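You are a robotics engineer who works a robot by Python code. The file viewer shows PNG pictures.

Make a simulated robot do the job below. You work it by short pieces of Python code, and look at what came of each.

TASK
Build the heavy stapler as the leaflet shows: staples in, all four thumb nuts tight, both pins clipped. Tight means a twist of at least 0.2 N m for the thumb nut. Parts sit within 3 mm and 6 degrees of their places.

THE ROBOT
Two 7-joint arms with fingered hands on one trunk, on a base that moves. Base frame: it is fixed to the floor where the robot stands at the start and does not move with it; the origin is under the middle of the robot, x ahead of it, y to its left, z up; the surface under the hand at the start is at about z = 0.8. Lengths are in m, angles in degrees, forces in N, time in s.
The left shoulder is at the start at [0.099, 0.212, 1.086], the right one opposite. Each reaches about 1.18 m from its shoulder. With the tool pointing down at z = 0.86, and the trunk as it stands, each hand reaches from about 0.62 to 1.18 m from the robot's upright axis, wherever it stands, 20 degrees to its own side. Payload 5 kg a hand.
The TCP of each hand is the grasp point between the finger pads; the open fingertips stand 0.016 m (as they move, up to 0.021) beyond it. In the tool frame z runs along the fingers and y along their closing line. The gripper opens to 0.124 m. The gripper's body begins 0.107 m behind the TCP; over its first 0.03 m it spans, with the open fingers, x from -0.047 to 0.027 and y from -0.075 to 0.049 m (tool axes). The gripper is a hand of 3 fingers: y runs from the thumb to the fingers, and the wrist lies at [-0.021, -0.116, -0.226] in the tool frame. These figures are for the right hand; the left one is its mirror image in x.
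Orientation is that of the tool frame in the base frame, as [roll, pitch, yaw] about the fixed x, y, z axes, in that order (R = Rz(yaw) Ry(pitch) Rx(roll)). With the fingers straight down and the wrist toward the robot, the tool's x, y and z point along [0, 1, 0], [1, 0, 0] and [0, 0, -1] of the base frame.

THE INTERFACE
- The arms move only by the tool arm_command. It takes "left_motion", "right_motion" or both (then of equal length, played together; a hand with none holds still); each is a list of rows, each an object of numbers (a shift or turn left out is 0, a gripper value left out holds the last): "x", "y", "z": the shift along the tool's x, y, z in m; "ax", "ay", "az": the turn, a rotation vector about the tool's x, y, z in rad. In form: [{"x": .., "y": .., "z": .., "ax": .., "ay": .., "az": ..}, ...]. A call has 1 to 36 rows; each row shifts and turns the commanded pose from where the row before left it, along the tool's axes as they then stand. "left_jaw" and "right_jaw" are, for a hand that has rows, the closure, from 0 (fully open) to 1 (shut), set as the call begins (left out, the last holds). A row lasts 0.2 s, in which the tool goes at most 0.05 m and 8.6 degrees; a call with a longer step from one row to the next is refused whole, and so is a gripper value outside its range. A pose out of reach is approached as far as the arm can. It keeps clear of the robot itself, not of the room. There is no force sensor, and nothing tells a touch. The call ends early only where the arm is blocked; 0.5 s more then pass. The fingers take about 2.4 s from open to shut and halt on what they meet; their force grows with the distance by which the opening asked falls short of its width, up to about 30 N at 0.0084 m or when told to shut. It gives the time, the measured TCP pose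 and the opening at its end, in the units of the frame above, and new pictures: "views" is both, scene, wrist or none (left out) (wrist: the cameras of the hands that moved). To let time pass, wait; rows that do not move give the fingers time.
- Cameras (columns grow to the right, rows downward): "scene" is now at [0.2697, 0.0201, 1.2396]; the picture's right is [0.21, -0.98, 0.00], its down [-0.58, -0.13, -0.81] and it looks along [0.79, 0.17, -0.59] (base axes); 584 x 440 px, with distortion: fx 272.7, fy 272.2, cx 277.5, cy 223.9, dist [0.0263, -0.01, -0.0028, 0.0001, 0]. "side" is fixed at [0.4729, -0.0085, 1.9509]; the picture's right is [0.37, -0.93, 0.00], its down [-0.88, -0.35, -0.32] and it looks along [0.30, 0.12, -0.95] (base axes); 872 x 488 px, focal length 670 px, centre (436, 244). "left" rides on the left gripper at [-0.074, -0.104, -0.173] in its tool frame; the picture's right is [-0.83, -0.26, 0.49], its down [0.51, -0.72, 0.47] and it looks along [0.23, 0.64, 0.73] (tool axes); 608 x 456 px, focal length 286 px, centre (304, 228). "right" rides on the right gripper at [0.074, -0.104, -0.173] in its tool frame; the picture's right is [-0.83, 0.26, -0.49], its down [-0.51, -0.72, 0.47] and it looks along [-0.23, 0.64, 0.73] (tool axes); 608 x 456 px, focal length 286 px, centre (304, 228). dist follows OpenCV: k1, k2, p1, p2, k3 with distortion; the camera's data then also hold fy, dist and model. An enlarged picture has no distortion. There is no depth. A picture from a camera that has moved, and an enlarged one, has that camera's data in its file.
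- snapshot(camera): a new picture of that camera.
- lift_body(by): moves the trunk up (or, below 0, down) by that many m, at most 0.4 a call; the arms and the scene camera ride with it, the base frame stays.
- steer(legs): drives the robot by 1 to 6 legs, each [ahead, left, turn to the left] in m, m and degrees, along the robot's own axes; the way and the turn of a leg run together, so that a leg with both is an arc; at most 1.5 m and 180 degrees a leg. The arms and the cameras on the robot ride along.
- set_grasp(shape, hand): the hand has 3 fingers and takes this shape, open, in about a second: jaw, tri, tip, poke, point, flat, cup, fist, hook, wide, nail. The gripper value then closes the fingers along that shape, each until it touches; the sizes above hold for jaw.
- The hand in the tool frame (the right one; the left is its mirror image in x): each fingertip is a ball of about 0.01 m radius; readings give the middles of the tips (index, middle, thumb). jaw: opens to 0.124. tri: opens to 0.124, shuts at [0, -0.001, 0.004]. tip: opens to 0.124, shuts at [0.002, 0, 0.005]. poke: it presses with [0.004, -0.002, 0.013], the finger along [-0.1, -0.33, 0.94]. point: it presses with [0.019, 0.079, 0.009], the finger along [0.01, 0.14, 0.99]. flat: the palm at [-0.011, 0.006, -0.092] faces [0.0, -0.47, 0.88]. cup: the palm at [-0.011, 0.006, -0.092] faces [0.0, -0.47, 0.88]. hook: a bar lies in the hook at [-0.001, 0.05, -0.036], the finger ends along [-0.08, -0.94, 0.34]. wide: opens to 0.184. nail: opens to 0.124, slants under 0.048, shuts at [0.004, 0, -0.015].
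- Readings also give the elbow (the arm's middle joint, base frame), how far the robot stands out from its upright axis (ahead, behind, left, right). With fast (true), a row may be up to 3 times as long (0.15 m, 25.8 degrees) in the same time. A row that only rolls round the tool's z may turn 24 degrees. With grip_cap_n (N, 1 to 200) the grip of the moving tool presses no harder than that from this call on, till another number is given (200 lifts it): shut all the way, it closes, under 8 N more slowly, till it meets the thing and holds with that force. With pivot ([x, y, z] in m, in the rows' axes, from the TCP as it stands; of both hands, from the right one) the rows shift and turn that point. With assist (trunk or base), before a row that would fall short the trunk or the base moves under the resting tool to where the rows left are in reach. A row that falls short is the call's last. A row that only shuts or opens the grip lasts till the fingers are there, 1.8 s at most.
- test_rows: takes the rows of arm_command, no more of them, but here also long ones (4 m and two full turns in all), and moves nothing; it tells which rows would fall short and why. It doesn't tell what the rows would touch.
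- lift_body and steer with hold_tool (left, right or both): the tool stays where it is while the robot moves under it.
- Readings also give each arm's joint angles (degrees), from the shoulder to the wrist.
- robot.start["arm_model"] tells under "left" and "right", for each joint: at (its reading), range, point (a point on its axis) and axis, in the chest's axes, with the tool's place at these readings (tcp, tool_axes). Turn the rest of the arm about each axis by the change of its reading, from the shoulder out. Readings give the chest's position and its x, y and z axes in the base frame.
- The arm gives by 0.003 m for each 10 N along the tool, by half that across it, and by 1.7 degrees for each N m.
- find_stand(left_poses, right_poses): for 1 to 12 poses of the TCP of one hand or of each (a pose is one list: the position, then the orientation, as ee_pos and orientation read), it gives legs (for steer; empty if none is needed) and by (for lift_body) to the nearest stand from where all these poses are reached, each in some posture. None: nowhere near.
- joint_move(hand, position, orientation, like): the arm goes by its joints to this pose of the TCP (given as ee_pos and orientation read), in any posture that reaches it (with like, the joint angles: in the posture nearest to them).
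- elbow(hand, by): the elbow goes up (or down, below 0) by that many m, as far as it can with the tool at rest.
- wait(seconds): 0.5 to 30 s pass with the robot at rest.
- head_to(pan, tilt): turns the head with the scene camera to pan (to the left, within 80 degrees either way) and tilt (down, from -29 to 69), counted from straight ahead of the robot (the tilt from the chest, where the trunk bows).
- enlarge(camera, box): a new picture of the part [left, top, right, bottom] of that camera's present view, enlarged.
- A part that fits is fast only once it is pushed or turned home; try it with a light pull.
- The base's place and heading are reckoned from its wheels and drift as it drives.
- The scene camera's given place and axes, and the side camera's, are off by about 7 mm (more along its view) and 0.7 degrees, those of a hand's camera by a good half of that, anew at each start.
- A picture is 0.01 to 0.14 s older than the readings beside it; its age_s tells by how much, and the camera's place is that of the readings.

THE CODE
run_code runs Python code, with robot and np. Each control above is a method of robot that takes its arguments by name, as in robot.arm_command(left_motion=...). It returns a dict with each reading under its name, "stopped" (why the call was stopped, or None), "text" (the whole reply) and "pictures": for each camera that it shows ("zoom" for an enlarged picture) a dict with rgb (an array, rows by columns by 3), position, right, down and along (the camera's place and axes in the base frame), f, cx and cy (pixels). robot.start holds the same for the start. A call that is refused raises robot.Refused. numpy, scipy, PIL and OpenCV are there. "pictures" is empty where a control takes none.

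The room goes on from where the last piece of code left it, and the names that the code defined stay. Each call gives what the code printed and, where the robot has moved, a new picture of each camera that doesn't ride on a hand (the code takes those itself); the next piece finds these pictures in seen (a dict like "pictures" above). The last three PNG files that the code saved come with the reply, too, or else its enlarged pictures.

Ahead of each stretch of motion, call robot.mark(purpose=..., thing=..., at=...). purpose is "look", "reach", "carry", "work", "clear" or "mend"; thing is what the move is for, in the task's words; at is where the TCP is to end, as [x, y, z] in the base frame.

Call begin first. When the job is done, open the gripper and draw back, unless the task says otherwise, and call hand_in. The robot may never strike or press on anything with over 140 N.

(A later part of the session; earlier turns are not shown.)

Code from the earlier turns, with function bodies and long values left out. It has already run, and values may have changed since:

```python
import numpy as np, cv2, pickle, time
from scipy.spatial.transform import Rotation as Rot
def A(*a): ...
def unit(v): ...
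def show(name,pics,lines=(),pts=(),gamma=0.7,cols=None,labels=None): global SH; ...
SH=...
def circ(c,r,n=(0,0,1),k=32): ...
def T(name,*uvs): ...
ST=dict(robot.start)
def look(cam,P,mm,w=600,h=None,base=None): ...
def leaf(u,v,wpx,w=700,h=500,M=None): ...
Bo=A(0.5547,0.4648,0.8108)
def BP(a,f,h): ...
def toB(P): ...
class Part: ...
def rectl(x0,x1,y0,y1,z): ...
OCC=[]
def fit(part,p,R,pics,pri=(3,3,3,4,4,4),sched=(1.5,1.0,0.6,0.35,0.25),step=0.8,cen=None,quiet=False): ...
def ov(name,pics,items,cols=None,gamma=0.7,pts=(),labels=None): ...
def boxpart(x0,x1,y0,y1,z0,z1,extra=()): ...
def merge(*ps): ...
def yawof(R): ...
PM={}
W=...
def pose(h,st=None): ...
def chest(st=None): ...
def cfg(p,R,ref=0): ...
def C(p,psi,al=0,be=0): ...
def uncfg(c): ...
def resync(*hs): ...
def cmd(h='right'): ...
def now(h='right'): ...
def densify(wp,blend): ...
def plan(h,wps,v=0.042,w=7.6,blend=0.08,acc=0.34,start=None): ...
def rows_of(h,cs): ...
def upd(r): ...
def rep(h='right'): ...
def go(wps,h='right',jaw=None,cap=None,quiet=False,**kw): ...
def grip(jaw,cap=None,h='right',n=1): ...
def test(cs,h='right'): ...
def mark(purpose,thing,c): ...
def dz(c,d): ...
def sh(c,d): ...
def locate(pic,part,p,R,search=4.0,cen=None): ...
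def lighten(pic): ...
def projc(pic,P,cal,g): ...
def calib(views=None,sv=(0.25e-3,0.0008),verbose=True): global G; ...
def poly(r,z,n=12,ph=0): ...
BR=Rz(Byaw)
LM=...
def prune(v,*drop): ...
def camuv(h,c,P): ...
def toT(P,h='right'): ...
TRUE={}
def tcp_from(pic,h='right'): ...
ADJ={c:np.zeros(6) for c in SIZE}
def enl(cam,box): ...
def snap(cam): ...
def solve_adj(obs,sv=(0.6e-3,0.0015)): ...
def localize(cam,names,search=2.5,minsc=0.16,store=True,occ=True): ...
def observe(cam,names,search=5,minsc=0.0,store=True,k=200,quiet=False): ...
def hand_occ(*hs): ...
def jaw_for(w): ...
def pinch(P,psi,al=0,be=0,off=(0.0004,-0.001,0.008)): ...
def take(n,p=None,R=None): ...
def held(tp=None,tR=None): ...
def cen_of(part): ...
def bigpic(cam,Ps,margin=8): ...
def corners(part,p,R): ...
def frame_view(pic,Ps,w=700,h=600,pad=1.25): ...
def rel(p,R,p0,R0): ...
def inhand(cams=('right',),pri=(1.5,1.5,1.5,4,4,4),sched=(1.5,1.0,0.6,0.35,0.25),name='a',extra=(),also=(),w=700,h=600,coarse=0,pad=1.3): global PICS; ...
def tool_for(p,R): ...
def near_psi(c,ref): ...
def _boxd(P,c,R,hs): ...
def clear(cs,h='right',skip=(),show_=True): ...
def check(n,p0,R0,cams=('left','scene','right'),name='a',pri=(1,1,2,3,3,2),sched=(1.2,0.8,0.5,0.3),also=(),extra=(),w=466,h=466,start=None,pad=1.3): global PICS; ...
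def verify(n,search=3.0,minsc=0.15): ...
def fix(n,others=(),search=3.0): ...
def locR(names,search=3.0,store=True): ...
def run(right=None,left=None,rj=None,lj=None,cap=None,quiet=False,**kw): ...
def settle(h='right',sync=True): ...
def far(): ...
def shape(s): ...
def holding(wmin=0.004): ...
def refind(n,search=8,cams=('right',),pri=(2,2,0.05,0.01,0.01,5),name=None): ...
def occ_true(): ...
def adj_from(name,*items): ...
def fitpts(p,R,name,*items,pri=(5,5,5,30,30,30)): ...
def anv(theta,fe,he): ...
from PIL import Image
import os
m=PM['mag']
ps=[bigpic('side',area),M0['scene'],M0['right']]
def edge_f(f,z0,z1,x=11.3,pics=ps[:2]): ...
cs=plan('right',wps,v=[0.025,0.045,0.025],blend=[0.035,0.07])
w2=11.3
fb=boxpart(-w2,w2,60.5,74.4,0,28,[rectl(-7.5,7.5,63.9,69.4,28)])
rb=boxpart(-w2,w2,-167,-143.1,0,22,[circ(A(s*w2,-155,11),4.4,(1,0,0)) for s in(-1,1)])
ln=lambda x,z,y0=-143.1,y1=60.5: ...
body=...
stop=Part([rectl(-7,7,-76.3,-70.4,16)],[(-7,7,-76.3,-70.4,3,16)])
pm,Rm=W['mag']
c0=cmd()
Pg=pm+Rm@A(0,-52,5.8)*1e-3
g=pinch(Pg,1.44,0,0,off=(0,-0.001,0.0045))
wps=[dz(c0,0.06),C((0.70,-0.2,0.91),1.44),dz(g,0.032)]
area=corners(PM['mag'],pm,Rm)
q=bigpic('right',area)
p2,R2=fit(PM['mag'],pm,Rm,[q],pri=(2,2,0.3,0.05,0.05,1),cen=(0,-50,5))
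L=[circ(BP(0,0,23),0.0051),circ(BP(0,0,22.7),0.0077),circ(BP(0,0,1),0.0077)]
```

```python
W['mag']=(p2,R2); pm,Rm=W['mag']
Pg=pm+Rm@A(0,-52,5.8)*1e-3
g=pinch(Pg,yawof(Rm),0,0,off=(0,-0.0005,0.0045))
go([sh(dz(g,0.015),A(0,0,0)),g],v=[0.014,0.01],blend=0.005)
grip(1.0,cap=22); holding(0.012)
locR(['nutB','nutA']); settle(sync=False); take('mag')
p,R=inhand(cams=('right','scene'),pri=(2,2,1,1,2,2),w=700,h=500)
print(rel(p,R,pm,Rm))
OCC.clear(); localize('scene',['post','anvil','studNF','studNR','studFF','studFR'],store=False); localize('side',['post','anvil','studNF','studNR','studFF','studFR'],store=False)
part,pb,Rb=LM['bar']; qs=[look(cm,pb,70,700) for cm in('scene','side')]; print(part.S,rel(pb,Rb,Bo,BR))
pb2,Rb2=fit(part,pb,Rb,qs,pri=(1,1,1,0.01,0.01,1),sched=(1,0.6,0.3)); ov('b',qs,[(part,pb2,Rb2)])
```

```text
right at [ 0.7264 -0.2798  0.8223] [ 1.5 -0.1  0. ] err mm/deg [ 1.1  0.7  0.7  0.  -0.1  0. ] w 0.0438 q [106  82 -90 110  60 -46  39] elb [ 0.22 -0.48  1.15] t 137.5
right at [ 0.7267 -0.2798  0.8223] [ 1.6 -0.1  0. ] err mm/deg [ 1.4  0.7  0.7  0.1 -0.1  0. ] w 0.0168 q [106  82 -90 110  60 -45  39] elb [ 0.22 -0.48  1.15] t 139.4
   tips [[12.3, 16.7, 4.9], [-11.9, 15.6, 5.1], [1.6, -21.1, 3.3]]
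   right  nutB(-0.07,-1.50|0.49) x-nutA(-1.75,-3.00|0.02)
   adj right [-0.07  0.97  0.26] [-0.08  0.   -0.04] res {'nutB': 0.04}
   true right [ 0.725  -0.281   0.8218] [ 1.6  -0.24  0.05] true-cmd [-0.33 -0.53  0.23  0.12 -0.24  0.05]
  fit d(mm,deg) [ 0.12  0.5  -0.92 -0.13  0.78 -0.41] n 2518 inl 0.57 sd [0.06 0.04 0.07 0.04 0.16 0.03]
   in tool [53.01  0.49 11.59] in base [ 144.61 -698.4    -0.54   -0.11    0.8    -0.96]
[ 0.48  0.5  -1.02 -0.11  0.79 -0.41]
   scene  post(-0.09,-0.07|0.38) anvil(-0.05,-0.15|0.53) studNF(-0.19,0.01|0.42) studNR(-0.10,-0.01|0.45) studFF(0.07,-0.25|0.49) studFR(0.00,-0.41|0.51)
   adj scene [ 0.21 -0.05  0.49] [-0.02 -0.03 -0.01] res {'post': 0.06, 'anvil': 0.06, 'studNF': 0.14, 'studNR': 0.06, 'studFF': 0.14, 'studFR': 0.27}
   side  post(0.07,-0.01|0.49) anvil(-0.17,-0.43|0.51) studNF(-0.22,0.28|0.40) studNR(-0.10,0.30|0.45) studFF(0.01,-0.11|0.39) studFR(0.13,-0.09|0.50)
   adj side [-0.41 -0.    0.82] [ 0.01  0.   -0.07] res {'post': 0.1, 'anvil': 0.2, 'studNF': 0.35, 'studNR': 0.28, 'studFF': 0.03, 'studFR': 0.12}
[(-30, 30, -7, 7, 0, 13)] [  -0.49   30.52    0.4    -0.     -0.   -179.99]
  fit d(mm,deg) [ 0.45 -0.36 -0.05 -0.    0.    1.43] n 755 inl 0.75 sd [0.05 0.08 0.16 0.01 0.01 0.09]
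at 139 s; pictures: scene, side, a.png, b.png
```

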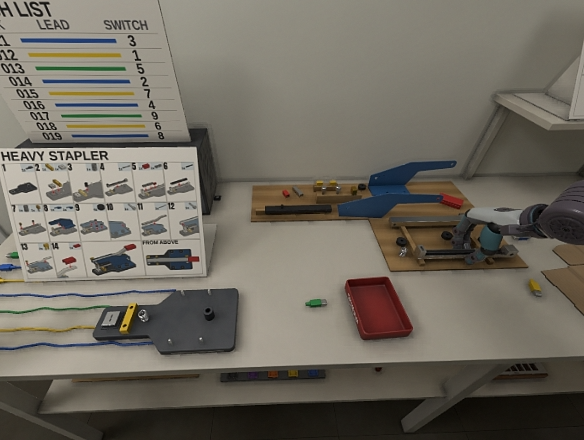

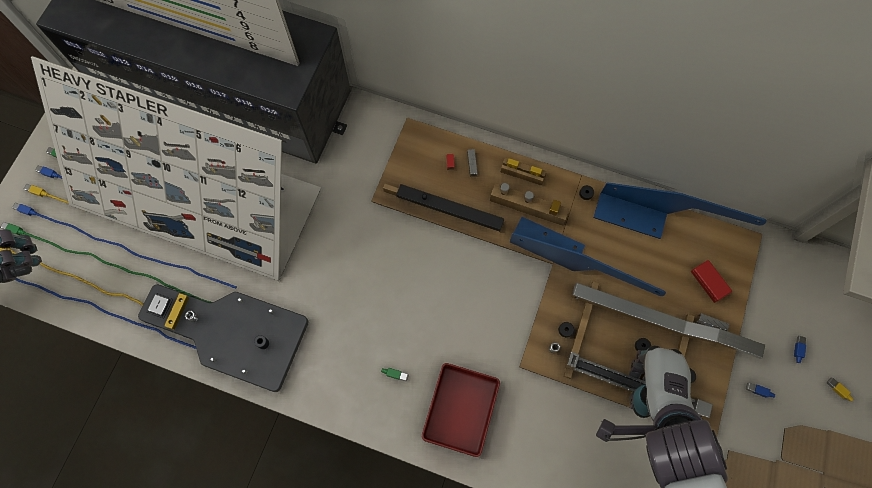

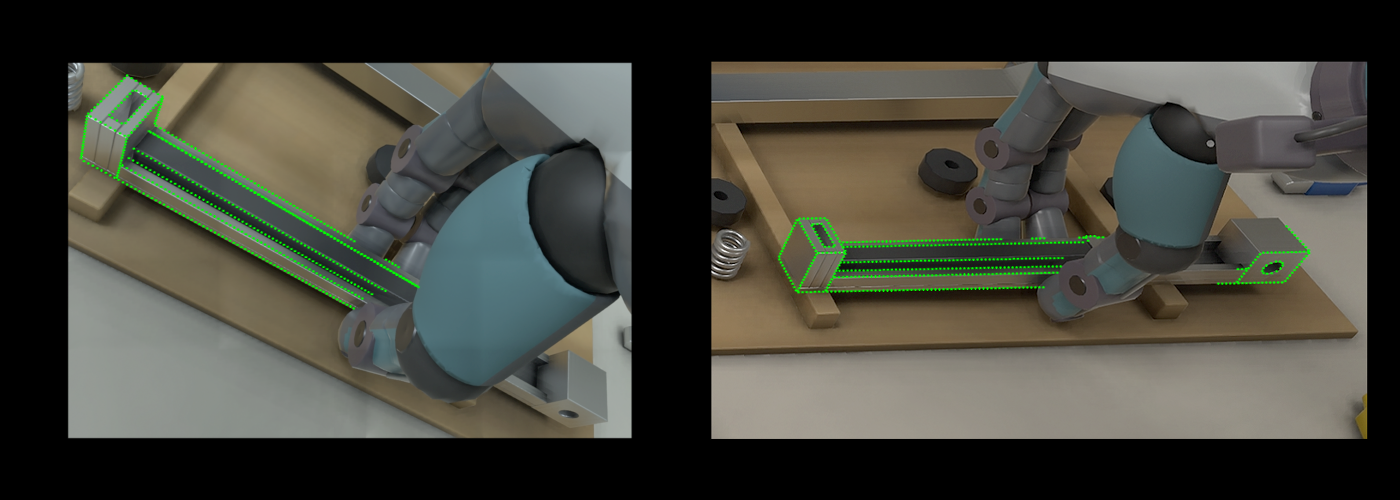

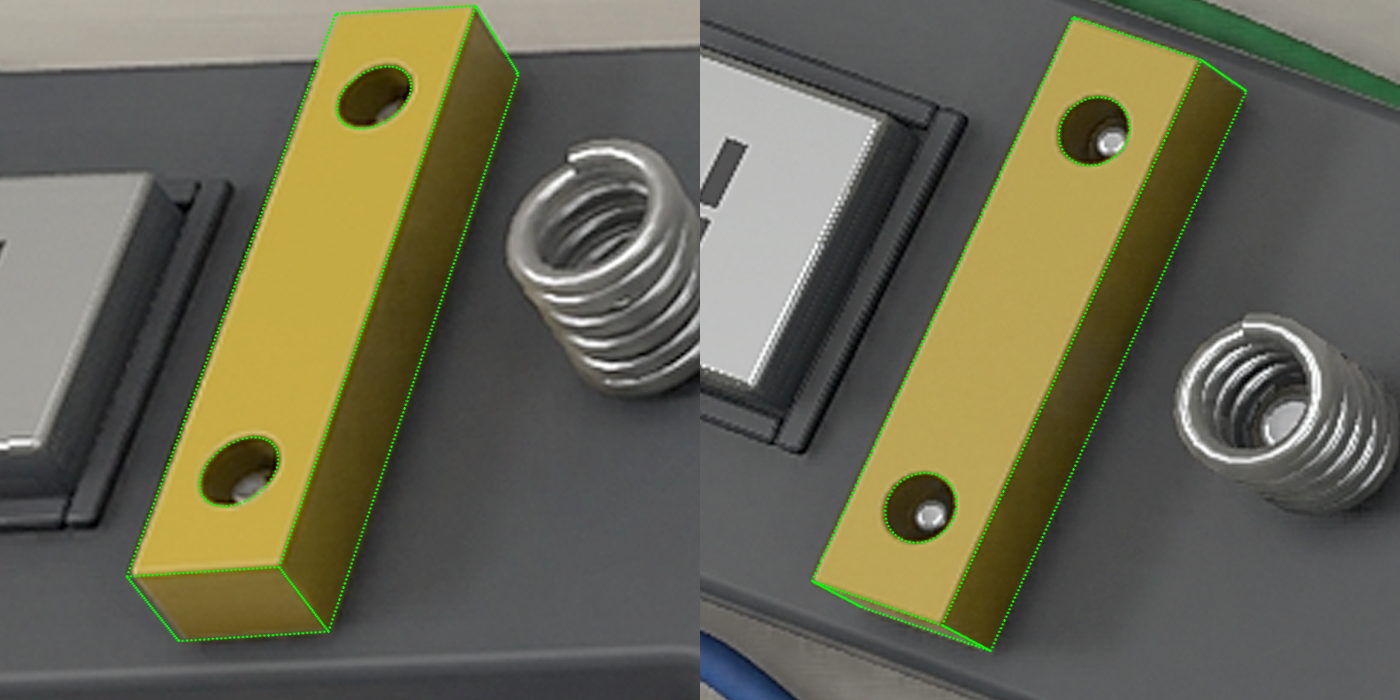

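```python
LM['bar']=(part,pb2,Rb2); W['bar']=(pb2,Rb2)
part,pa,Ra=LM['anvil']; qs=[look(cm,pa,55,600) for cm in('scene','side')]; pa2,Ra2=fit(part,pa,Ra,qs,pri=(1,1,1,0.01,0.01,1),sched=(1,0.6,0.3)); LM['anvil']=(part,pa2,Ra2); W['anvil']=(pa2,Ra2)
far(); c0=cmd()
tgt=near_psi(tool_for(BP(0,0,24+20),BR),0); print(tgt)
wps=[dz(c0,0.085),C((0.575,0.30,0.915),2),dz(tgt,0.03),tgt]
cs=plan('right',wps,v=[0.02,0.04,0.03,0.012],blend=[0.04,0.08,0.02],acc=0.25); clear(cs)
mark('carry','magazine',dz(tgt,-0.02)); run(right=cs); holding(0.012)
pr,lr=locR(['post','studFF','studFR','studNF','studNR','bar','anvil']); settle()
occ_true(); pl,ll=localize('left',['post','bar','anvil'],search=4.5,occ=False)
p,R=inhand(cams=('right','left'),pri=(2,2,2,2,2,2),also=[BP(0,0,0),BP(0,-130,0)],extra=[LM['post']],w=700,h=600,pad=1.1)
```

```text
fit d(mm,deg) [ 0.15  0.14 -0.34 -0.    0.   -0.29] n 566 inl 0.61 sd [0.06 0.1  0.16 0.01 0.01 0.21]
[0.5565 0.4118 0.8662 2.5541 0.5566 0.1538]
   clear {'table': (0.058, 'hand7', 0), 'nearframe': (0.076, 'hand6', 1), 'tray': (0.066, 'tip', 11)} q [ 110    7  -93  120   42 -104  106] ikerr 0.0
right at [0.5583 0.4099 0.8661] [2.7 0.6 0.1] err mm/deg [ 1.8 -1.9 -0.2  0.1  0.1 -0. ] w 0.0165 q [ 114    6  -96  120   45 -101  109] elb [ 0.59 -0.03  1.12] t 145.3
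   right  studNF(0.47,0.84|0.58) studNR(0.33,0.77|0.44) bar(1.02,1.12|0.37) anvil(1.18,1.55|0.26)
   adj right [-0.25 -1.06 -1.13] [ 0.07 -0.06 -0.01] res {'studNF': 0.09, 'studNR': 0.03, 'bar': 0.12, 'anvil': 0.26}
   true right [0.5568 0.4122 0.8662] [2.88 0.58 0.16] true-cmd [ 0.34  0.43 -0.02  0.32  0.02  0.  ]
   left  post(-3.02,-2.23|0.42) bar(-2.64,-2.62|0.31) anvil(-2.24,-3.30|0.28)
   adj left [ 0.58  1.73 -0.93] [-0.12  0.17  0.02] res {'post': 0.13, 'bar': 0.21, 'anvil': 0.77}
  fit d(mm,deg) [-0.71 -0.34  0.35 -0.26 -0.21  0.34] n 1266 inl 0.45 sd [0.09 0.06 0.08 0.04 0.26 0.06]
   in tool [52.69 -0.54 11.49] in base [-0.97  0.09 44.08 -0.27 -0.22  0.66]
at 145 s; pictures: scene, side, a.png
```

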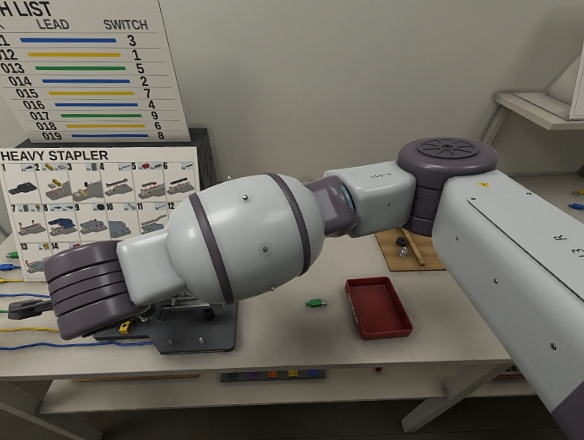

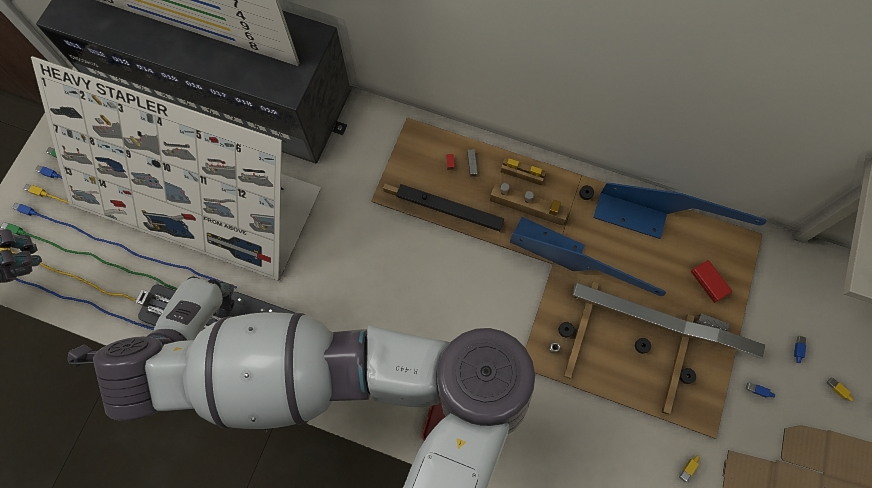

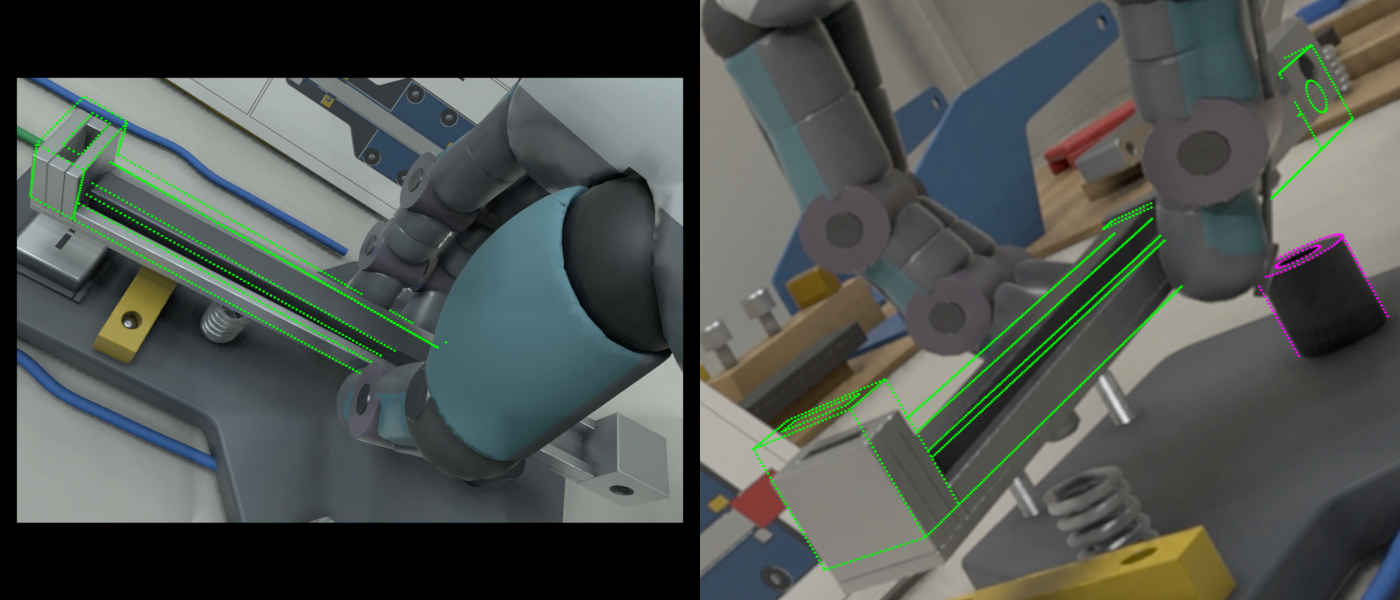

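```python
def rot_about(p,R,c,Q): return c+Q@(p-c),Q@R
def occ_true():
    OCC.clear(); p,R=TRUE['right']
    for i,t in enumerate(np.array(ST['right_fingertips'])):
        sg=-1 if i==2 else 1
        if t[2]<-0.04: OCC.append((p+R@t,0.015)); continue
        for s,r_ in ((-0.003,0.0102),(0.006,0.0108),(0.02,0.0150),(0.035,0.0135),(0.05,0.016),(0.068,0.019),(0.085,0.019)):
            q=t+A(0,0,-s); q[1]+=(sg*0.05-t[1])*min(1,max(s,0)/0.07); OCC.append((p+R@q,r_))
occ_true()
p1,R1=rot_about(p,R,p+R@A(0,-52,5)*1e-3,Rot.from_rotvec(BR[:,0]*np.radians(-2.3)).as_matrix())
p,R=fit(PM['mag'],p1,R1,PICS,pri=(2,2,2,2,2,2),cen=(0,-52,5)); take('mag',p,R); print(rel(p,R,Bo,BR))
area=np.r_[corners(PM['mag'],p,R),[BP(0,0,0),BP(0,-130,0)]]
ov('a',[frame_view(q,area,700,600,1.1) for q in PICS],[(PM['mag'],p,R),LM['post']])
peg=lambda f:Part([circ(A(0,f,-8.5),3.2),circ(A(0,f,-7),4.5)],[],[(A(0,f,0),4.5,-7,0,A(0,0,1))])
OCC.clear()
ov('b',[look('left',p+R@A(0,0,-8)*1e-3,45,600),look('left',p+R@A(0,-130,-8)*1e-3,45,600)],[(merge(peg(0),peg(-130),PM['mag']),p,R),LM['post']])
```

```text
fit d(mm,deg) [-1.01 -0.23  1.49 -1.   -1.25 -0.19] n 2277 inl 0.47 sd [0.05 0.05 0.06 0.03 0.2  0.03]
[-1.64 -0.5  42.53 -3.62 -1.41  0.45]
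at 145 s; pictures: a.png, b.png
```

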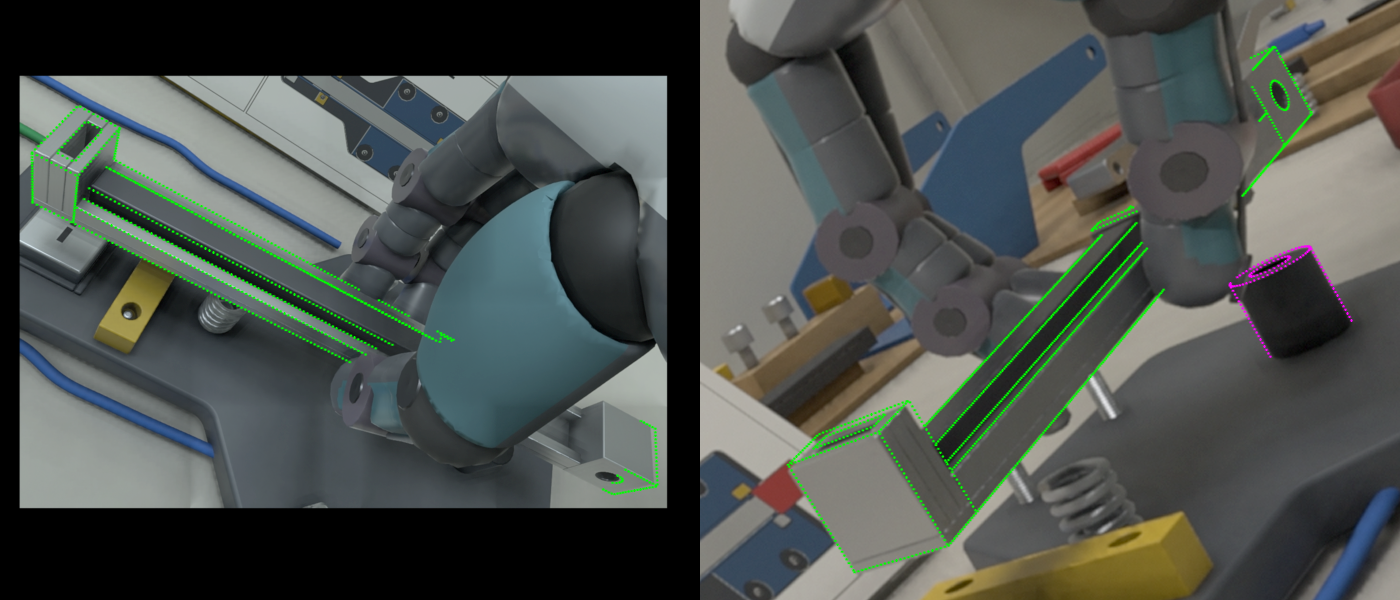

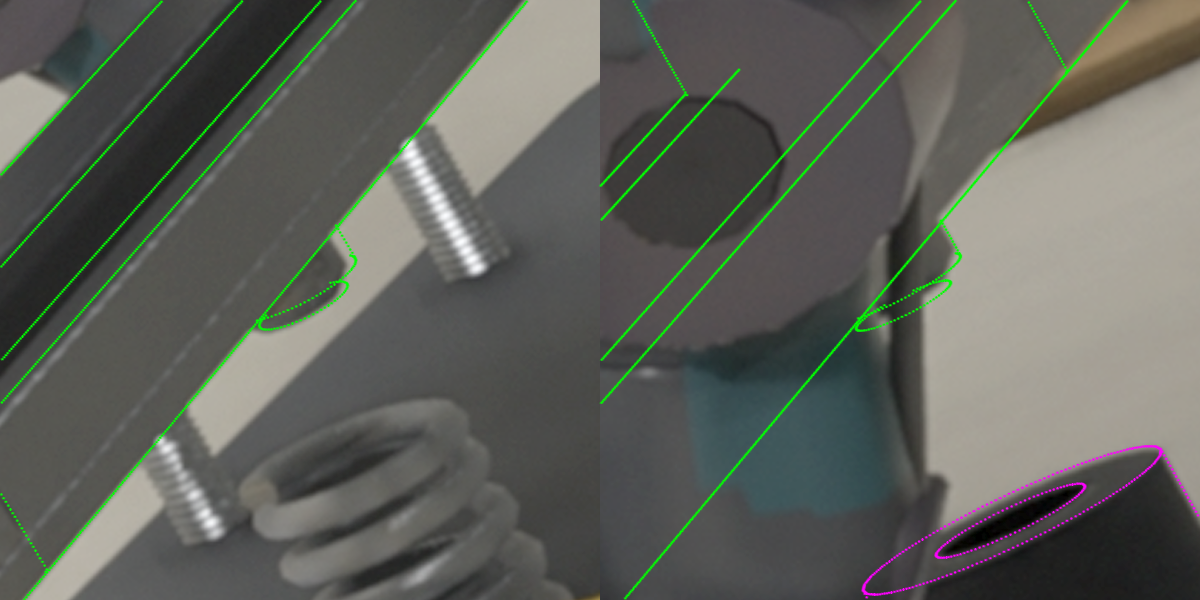

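```python
OCC.clear()
Pf=p+R@A(0,67,14)*1e-3; Pr=p+R@A(0,-155,11)*1e-3
ov('a',[look('right',Pf,50,466),look('left',Pf,50,466),look('side',Pf,50,466),look('right',Pr,50,466),look('left',Pr,50,466),look('scene',Pr,50,466)],[(PM['mag'],p,R)],cols=3)
```

```text
at 145 s; pictures: a.png
```

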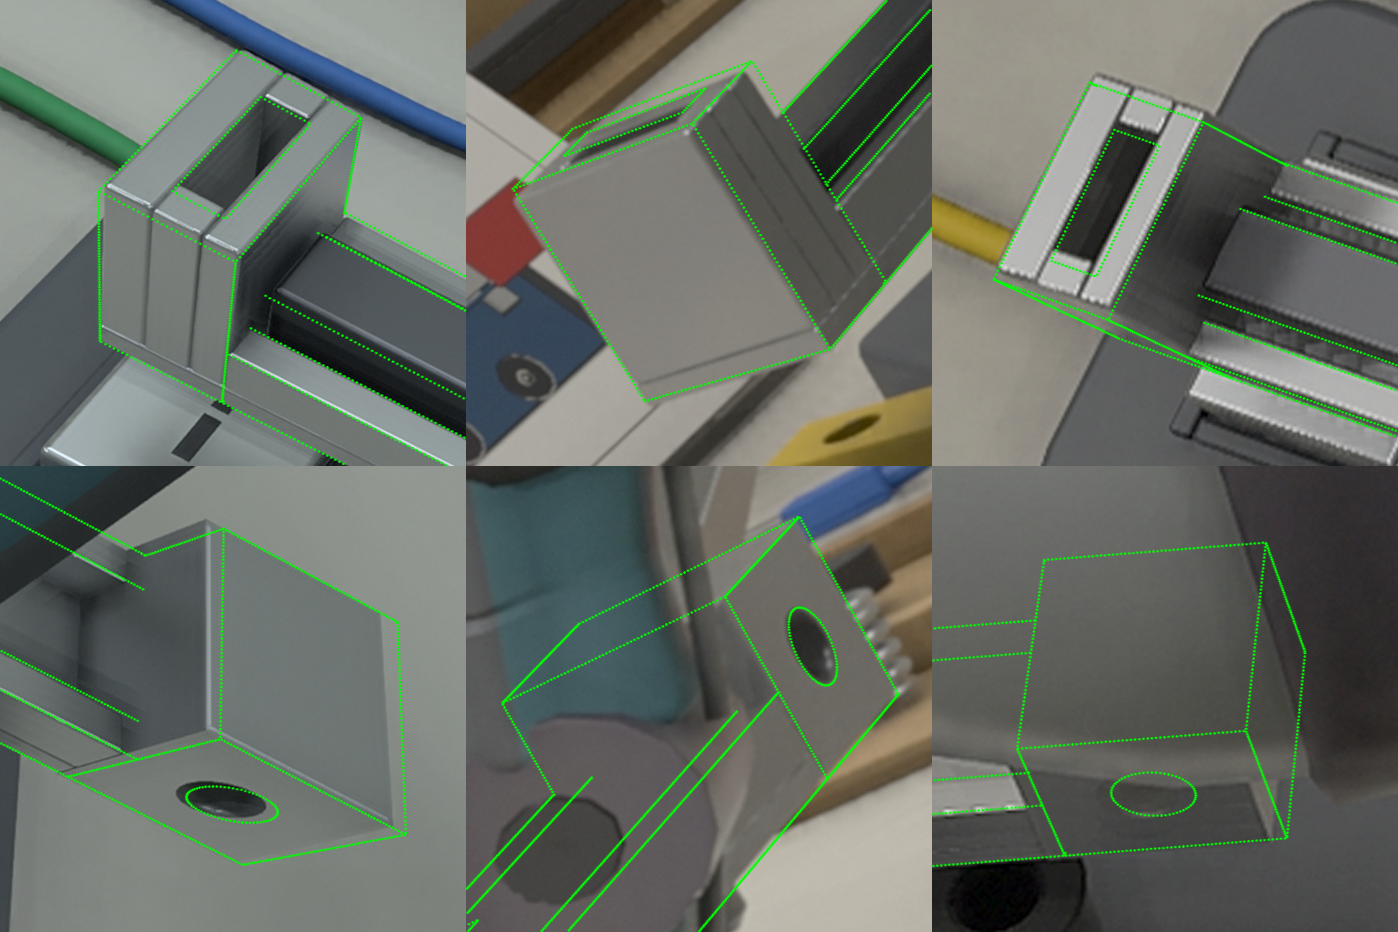

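```python
localize('side',['studFF','studFR','anvil'],store=False,occ=False)
for s in SH['a']:
    if s[0].cam=='side': s[0].adj=ADJ['side'].copy()
pts={'NF':((103,184),(690,131),(999,272)),'NR':((238,253),(748,69),(1110,307)),'FF':((240,49),(515,195),(1095,74)),'FR':((361,117),(1204,110)),'bNF':((102,340),(830,349)),'hole':((222,800),(813,648)),'rNR':((393,824),(799,518))}
for k,v in pts.items():
    X=T('a',*v); print(k,np.round(toB(X),2),np.round((X-p)@R*1e3,2))
print(ST['right_fingertips'])
```

```text
side  studFF(0.02,-0.16|0.42) studFR(0.11,-0.07|0.46) anvil(-2.22,0.48|0.24)
   adj side [-0.08  0.09  0.11] [-0.03  0.01  0.12] res {'studFF': 0.19, 'studFR': 0.04, 'anvil': 2.25}
  tri [0.539  0.5399 0.8758] [0.1, 0.55, 0.46]
NF [-13.02  75.66  65.01] [-10.17  74.66  27.52]
  tri [0.5397 0.5264 0.8768] [0.05, 0.71, 0.75]
NR [-12.78  62.1   65.99] [-10.02  61.06  27.63]
  tri [0.5615 0.5407 0.8762] [0.14, 0.7, 0.8]
FF [ 9.44 75.66 65.41] [12.3  74.48 27.36]
  tri [0.5627 0.5279 0.8761] [0.63, 0.63]
FR [10.25 62.8  65.27] [12.99 61.65 26.39]
  tri [0.5388 0.5378 0.8484] [0.08, 0.08]
bNF [-13.3   73.56  37.58] [-11.13  74.3    0.02]
  tri [0.5477 0.3113 0.8739] [0.18, 0.18]
hole [ -12.41 -153.17   63.09] [ -11.59 -153.59   11.15]
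  tri [0.548  0.3005 0.8857] [0.43, 0.43]
rNR [ -12.51 -163.94   74.91] [ -11.49 -165.08   22.27]
[[0.0123, 0.0167, 0.0049], [-0.0119, 0.0156, 0.0051], [-0.0001, -0.0219, 0.0024]]
at 145 s; pictures: 909_zoom.png, 910_zoom.png, 911_zoom.png
```

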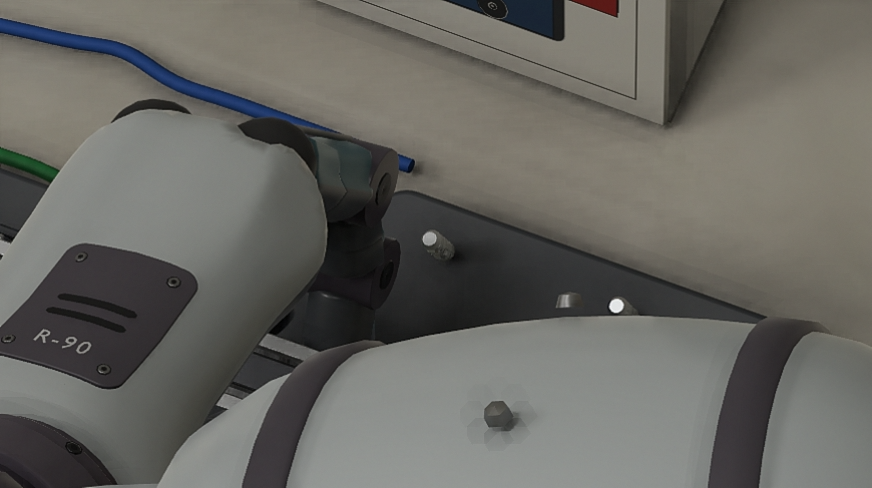

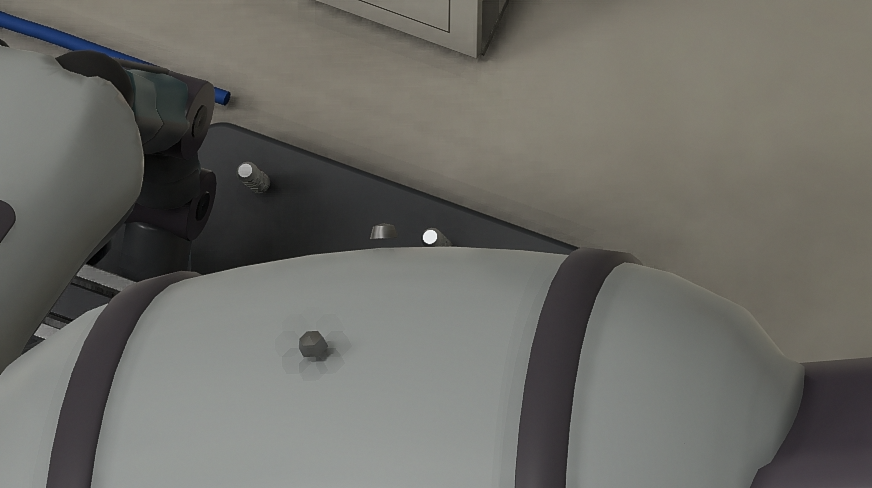

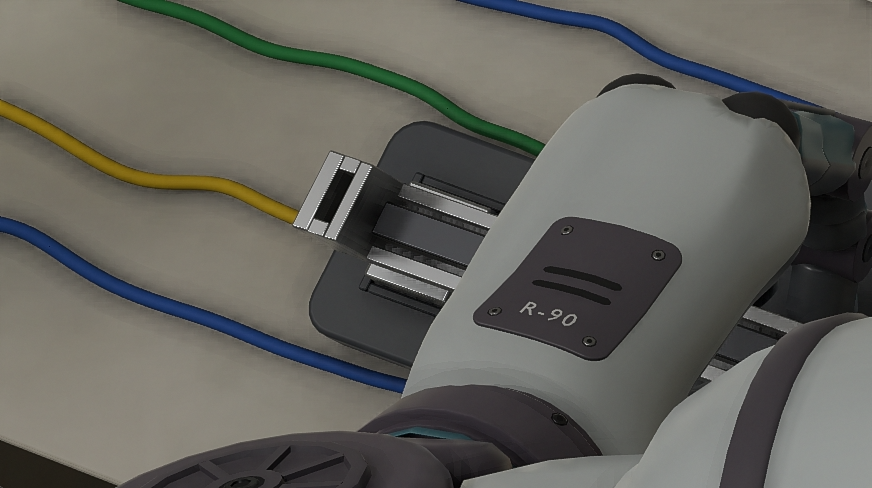

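```python
ADJ['side']=np.array([-0.41e-3,0,0.82e-3,0.0002,0,-0.0012])
w2=11.2
fb=boxpart(-w2,w2,60.2,74,0,27.5,[rectl(-7.3,7.3,64.2,69.2,27.5)]); rb=boxpart(-w2,w2,-166,-142.2,0,22,[circ(A(s*w2,-154,11),4.4,(1,0,0)) for s in(-1,1)])
ln=lambda x,z,y0=-142.2,y1=60.2: np.array([[x,y0,z],[x,y1,z]])
body=Part([ln(s*w2,0) for s in(-1,1)]+[ln(s*w2,10.5) for s in(-1,1)]+[ln(s*7.3,10.5) for s in(-1,1)]+[ln(s*4.4,14,-70) for s in(-1,1)],[(-w2,-7.3,-142.2,60.2,0,10.5),(7.3,w2,-142.2,60.2,0,10.5),(-4.4,4.4,-70,60.2,3,14),(-11,11,-142.2,60.2,0,3)])
stop=Part([rectl(-7,7,-76,-70,16)],[(-7,7,-76,-70,3,16)])
PM['mag']=merge(fb,rb,body,stop)
it=[]
for k,P in (('NF',(-w2,74,27.5)),('NR',(-w2,60.2,27.5)),('FF',(w2,74,27.5)),('bNF',(-w2,74,0)),('hole',(-w2,-154,11)),('rNR',(-w2,-166,22))):
    for uv in pts[k][:2]: it.append((uv,P))
p,R=fitpts(p,R,'a',*it); print(rel(p,R,Bo,BR))
occ_true(); p,R=fit(PM['mag'],p,R,PICS,pri=(1,1,1,1,1,1),sched=(0.6,0.35,0.25),cen=(0,-52,5)); take('mag',p,R); print(rel(p,R,Bo,BR))
t1=near_psi(tool_for(BP(0,0,24+10.5),BR),0); print(t1,cmd())
go([t1],v=0.005,w=2.5)
pr,lr=locR(['studNF','studNR','bar','anvil']); settle()
p,R=inhand(cams=('right','left'),pri=(1,1,1,1,1,1),sched=(1.0,0.6,0.35,0.25),also=[BP(0,0,0),BP(0,-130,0)],extra=[LM['post']],w=700,h=600,pad=1.1)
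OCC.clear()
ov('b',[look('left',p+R@A(0,0,-8)*1e-3,45,600),look('left',p+R@A(0,-130,-8)*1e-3,45,600)],[(merge(peg(0),peg(-130),PM['mag']),p,R),LM['post']])
```

```text
res mm [0.43 0.24 0.59 0.16 0.37 0.28 0.12 0.25 0.28 0.13 0.77 0.28]
[-1.76 -0.1  42.37 -3.64 -0.37  0.21]
  fit d(mm,deg) [ 0.06  0.04  0.01 -0.13  0.18  0.06] n 2230 inl 0.52 sd [0.04 0.04 0.05 0.03 0.16 0.03]
[-1.79 -0.08 42.27 -3.76 -0.18  0.28]
[0.5584 0.4116 0.855  2.5659 0.4369 3.9215] [0.5568 0.4122 0.8662 2.8753 0.5764 0.1587]
right at [0.5595 0.4106 0.8559] [2.3 0.2 3.7] err mm/deg [ 1.1 -1.   0.9 -0.3 -0.2 -0.2] w 0.0165 q [113   8 -96 122  43 -98 111] elb [ 0.58 -0.05  1.11] t 146.2
   right  studNF(1.44,-0.78|0.58) studNR(1.15,-0.87|0.45) bar(2.10,-0.61|0.28) anvil(2.15,0.04|0.25)
   adj right [-0.99  0.02 -1.25] [-0.02 -0.11 -0.  ] res {'studNF': 0.03, 'studNR': 0.04, 'bar': 0.39, 'anvil': 0.2}
   true right [0.5578 0.4114 0.8552] [2.38 0.12 3.88] true-cmd [-0.55 -0.21  0.25 -0.19 -0.31 -0.04]
  fit d(mm,deg) [-0.16 -0.07  0.13 -0.05  1.18  0.01] n 2166 inl 0.63 sd [0.04 0.04 0.04 0.02 0.15 0.02]
   in tool [52.48 -1.57 13.11] in base [-0.61 -0.25 34.89 -0.05  1.49 -0.18]
at 146 s; pictures: scene, side, a.png, b.png
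```

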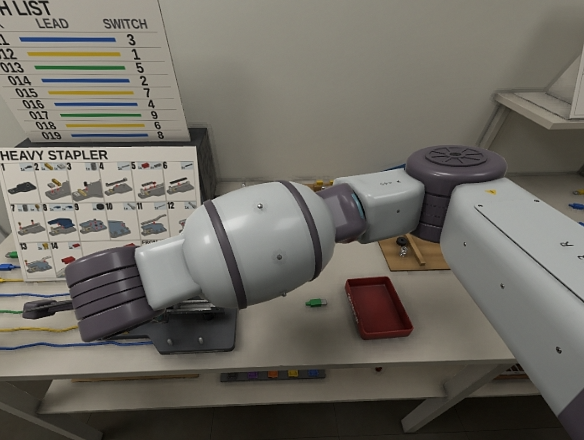

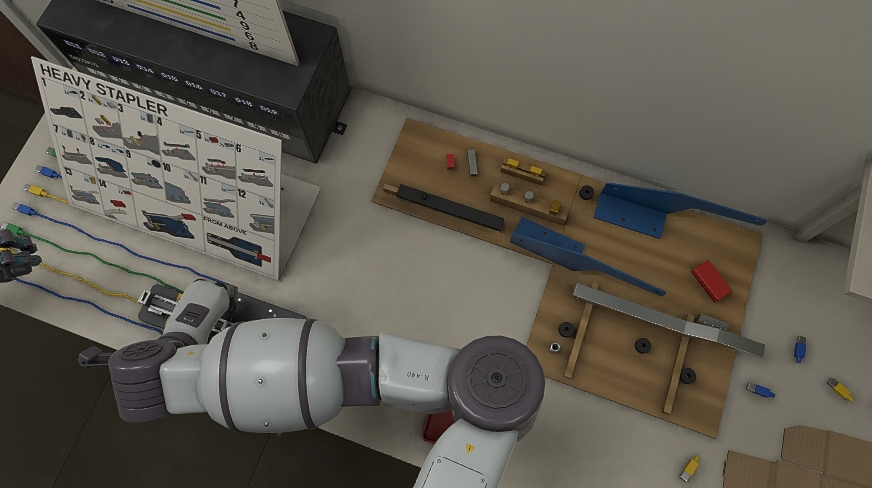

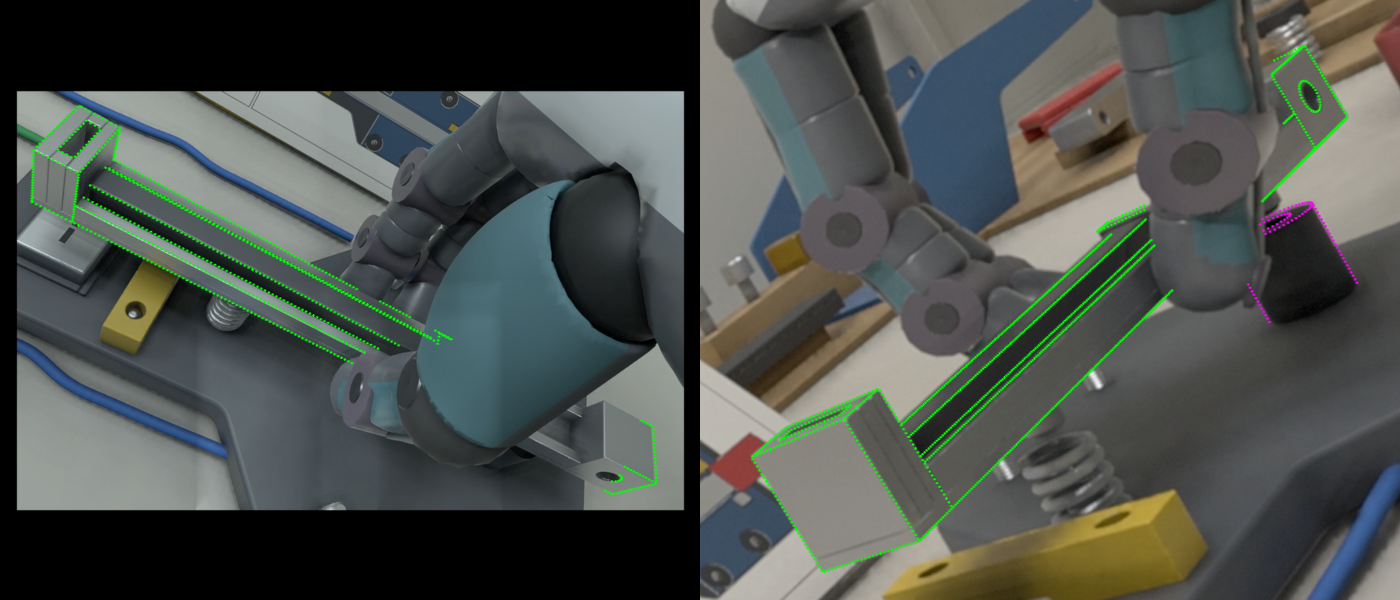

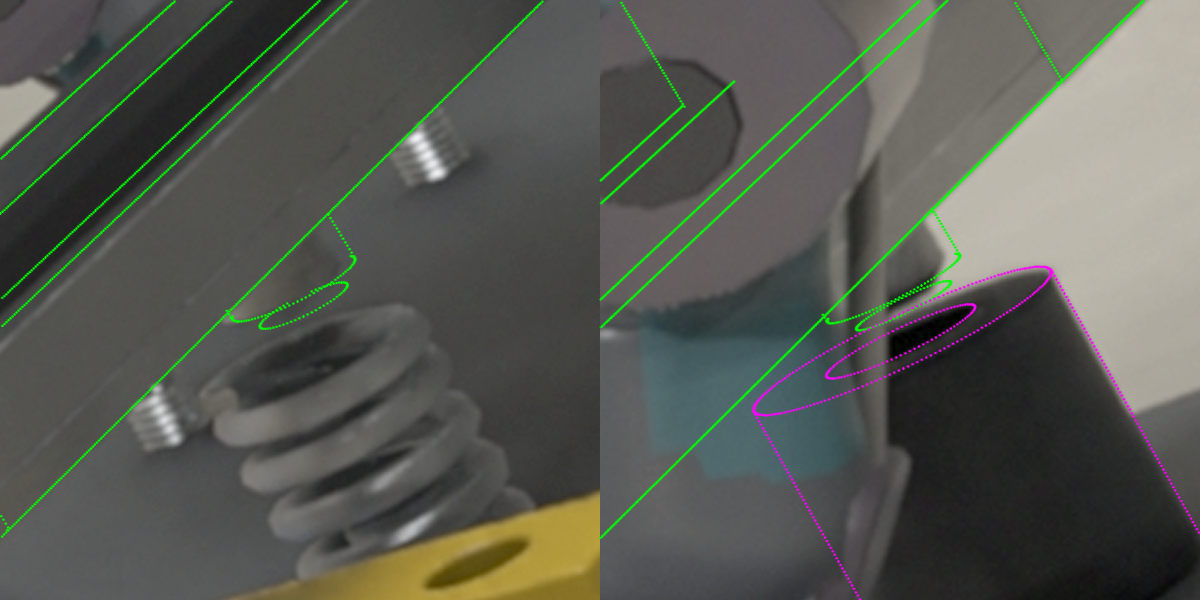

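```python
def stretch(q,lo=1,hi=99):
    import copy; o=copy.copy(q); g=q.rgb.astype(np.float32); a,b=np.percentile(g,lo),np.percentile(g,hi); o.rgb=np.clip((g-a)/(b-a)*255,0,255).astype(np.uint8); o.__dict__.pop('_g',None); return o
def avg(cam,P,mm,w,n=4):
    qs=[look(cam,P,mm,w) for i in range(n)]; q=qs[0]; q.rgb=np.mean([x.rgb for x in qs],0).astype(np.uint8); return q
qa=avg('left',BP(0,0,26),24,700); qb=avg('left',BP(0,-130,26),24,700)
show('a',[stretch(qa,2,85),stretch(qb)],gamma=1.0,lines=[circ(BP(0,0,27),0.0045),circ(BP(0,-130,27),0.0045)])
print(qa.pose()[0],unit(BP(0,0,26)-qa.pose()[0])@BR,unit(BP(0,-130,26)-qa.pose()[0])@BR)
occ_true(); pL,RL=fit(PM['mag'],p,R,[PICS[1]],pri=(1,0.01,1,1,1,1),sched=(0.6,0.35,0.25),cen=(0,-52,5)); print(rel(pL,RL,Bo,BR))
pR,RR=fit(PM['mag'],p,R,[PICS[0]],pri=(1,1,0.01,0.01,1,1),sched=(0.6,0.35,0.25),cen=(0,-52,5)); print(rel(pR,RR,Bo,BR))
```

```text
[0.3299 0.8136 0.9378] [ 0.4972 -0.8348 -0.2365] [ 0.3929 -0.9004 -0.187 ]
  fit d(mm,deg) [ 0.03  0.    0.21 -0.02 -1.36 -0.06] n 966 inl 0.59 sd [0.07 0.01 0.05 0.02 0.29 0.03]
[-0.41 -0.26 35.04 -0.11  0.13 -0.24]
  fit d(mm,deg) [-0.    0.02 -0.    0.    0.29  0.02] n 1215 inl 0.69 sd [0.04 0.05 0.01 0.01 0.18 0.03]
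[-0.66 -0.24 34.9  -0.04  1.78 -0.16]
at 146 s; pictures: a.png
```

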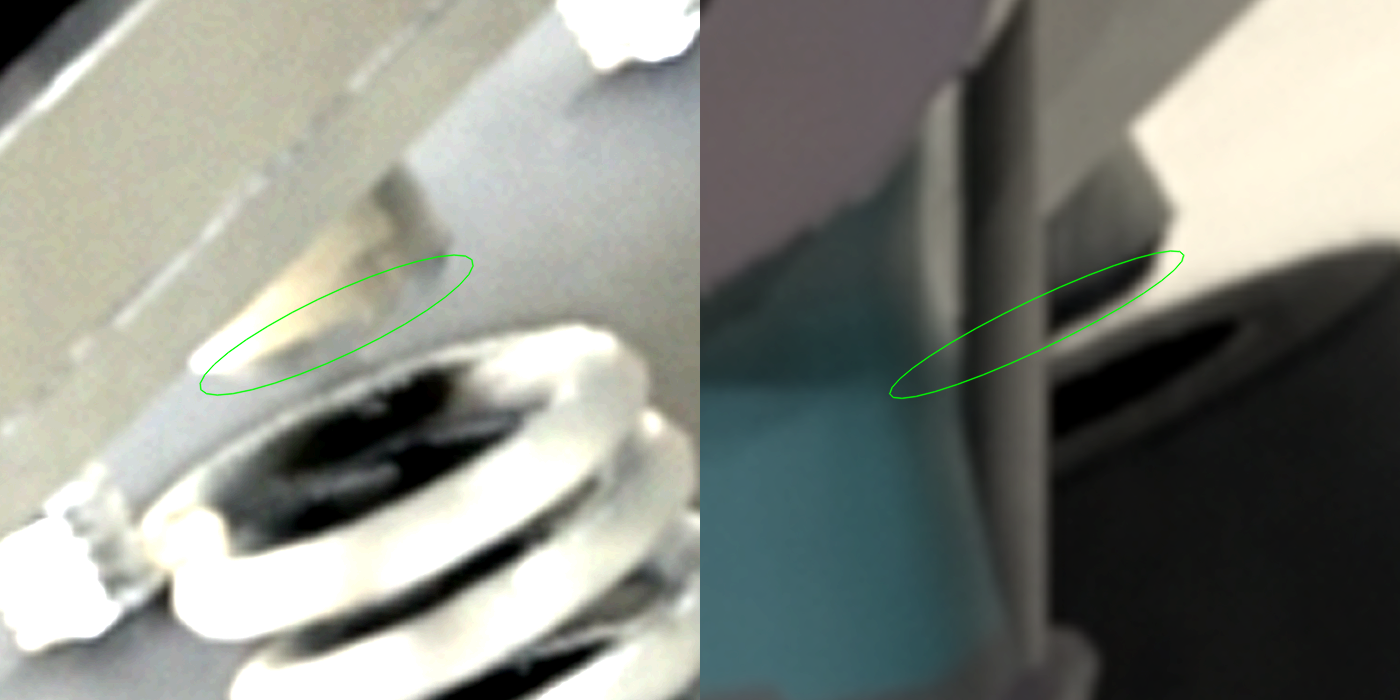

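```python
pA=p+BR@A(0.1,0,0.05)*1e-3; RA=Rot.from_rotvec(BR@np.radians(A(-0.07,0.5,-0.2))).as_matrix()@BR; take('mag',pA,RA)
t1=near_psi(tool_for(BP(0,-0.8,33.3),BR),0); t2=dz(t1,-0.0088)
go([t1,t2],v=[0.002,0.003],blend=0.001)
pr,lr=locR(['studNF','studNR','bar','anvil']); settle(sync=False)
p,R=inhand(cams=('right','left'),pri=(1,1,1,1,1,1),sched=(1.0,0.6,0.35,0.25),also=[BP(0,0,0),BP(0,-130,0)],extra=[LM['post']],w=700,h=600,pad=1.1)
```

```text
right at [0.5596 0.4112 0.8454] [2.3 0.8 4.2] err mm/deg [ 1.1  0.3  0.6 -0.3  0.2  0.3] w 0.0164 q [112   8 -97 122  41 -98 112] elb [ 0.58 -0.05  1.1 ] t 147.5
   right  studNF(1.06,-0.22|0.63) studNR(0.78,-0.27|0.43) bar(1.51,-0.19|0.28) anvil(-0.11,1.90|0.19)
   adj right [-0.85 -0.06 -0.56] [-0.01 -0.07 -0.06] res {'studNF': 0.07, 'studNR': 0.09, 'bar': 0.19, 'anvil': 2.55}
   true right [0.5579 0.4113 0.845 ] [2.36 0.79 4.31] true-cmd [-0.58  0.4   0.24 -0.22  0.16  0.36]
  fit d(mm,deg) [-0.37 -0.28  0.13 -0.67  1.34  0.55] n 2055 inl 0.53 sd [0.05 0.05 0.05 0.03 0.18 0.03]
   in tool [52.17 -2.37 13.42] in base [-1.24 -0.61 24.68 -0.26  1.21  0.33]
at 148 s; pictures: scene, side, a.png
```

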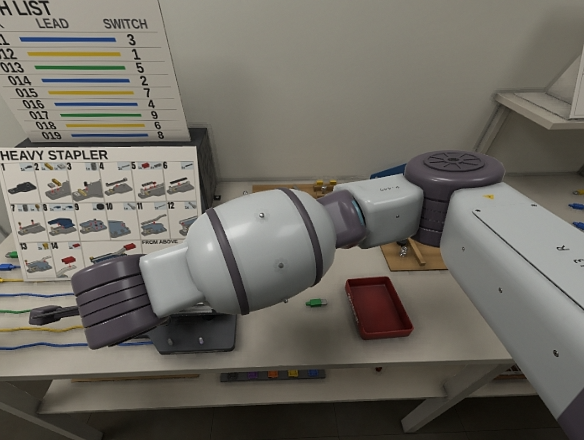

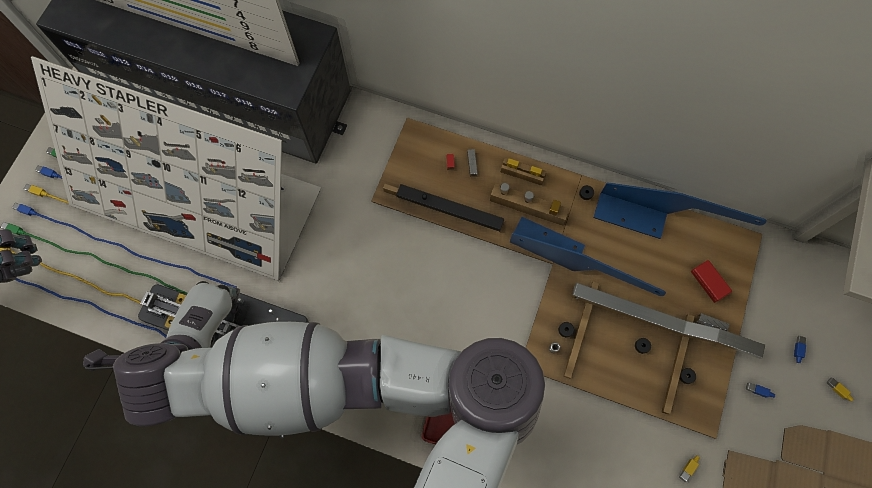

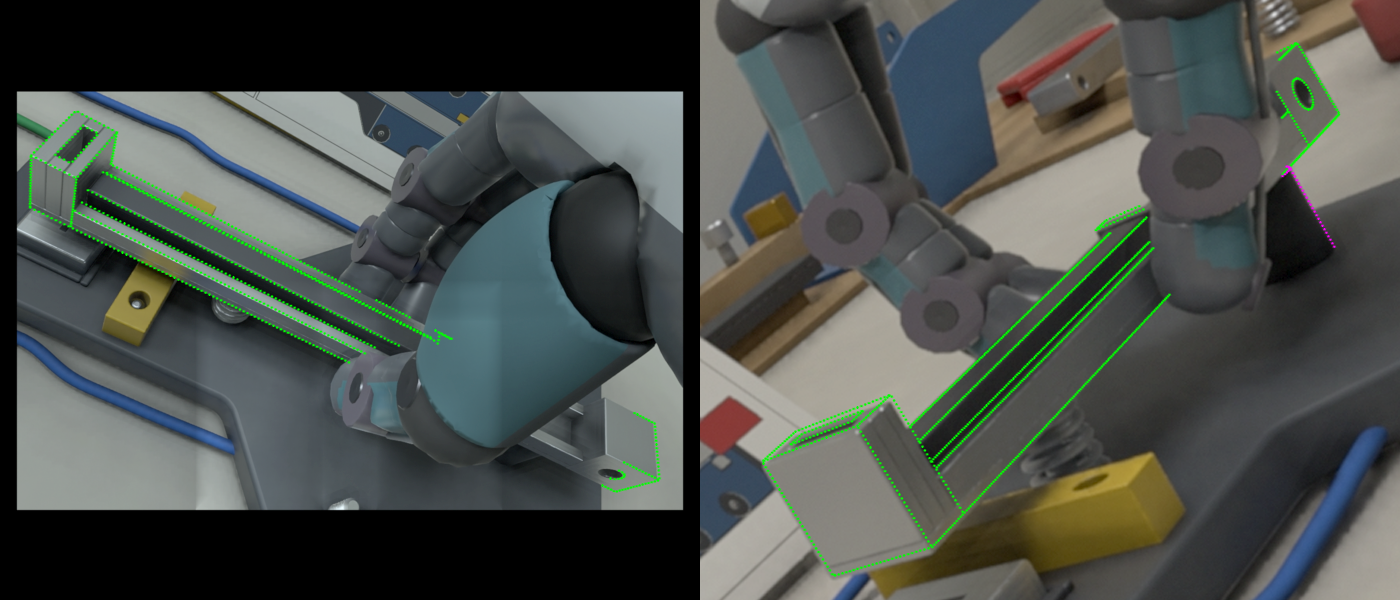

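```python
show('a',[leaf(1018,290,220,1400,900)],gamma=0.8)
show('b',[leaf(1238,280,220,1400,900)],gamma=0.8)
show('c',[leaf(1018,140,220,1400,400),leaf(1238,140,220,1400,400)],cols=1,gamma=0.8)
print(PM['pusher'].S,PM['strip'].S)
```

```text
[(-6.5, 6.5, -13.0, 13.0, 11, 12), (-6.5, -5.5, -13.0, 13.0, 0, 12), (5.5, 6.5, -13.0, 13.0, 0, 12)] [(-6.5, 6.5, -25.0, 25.0, 11, 12), (-6.5, -5.5, -25.0, 25.0, 0, 12), (5.5, 6.5, -25.0, 25.0, 0, 12)]
at 148 s; pictures: a.png, b.png, c.png
```

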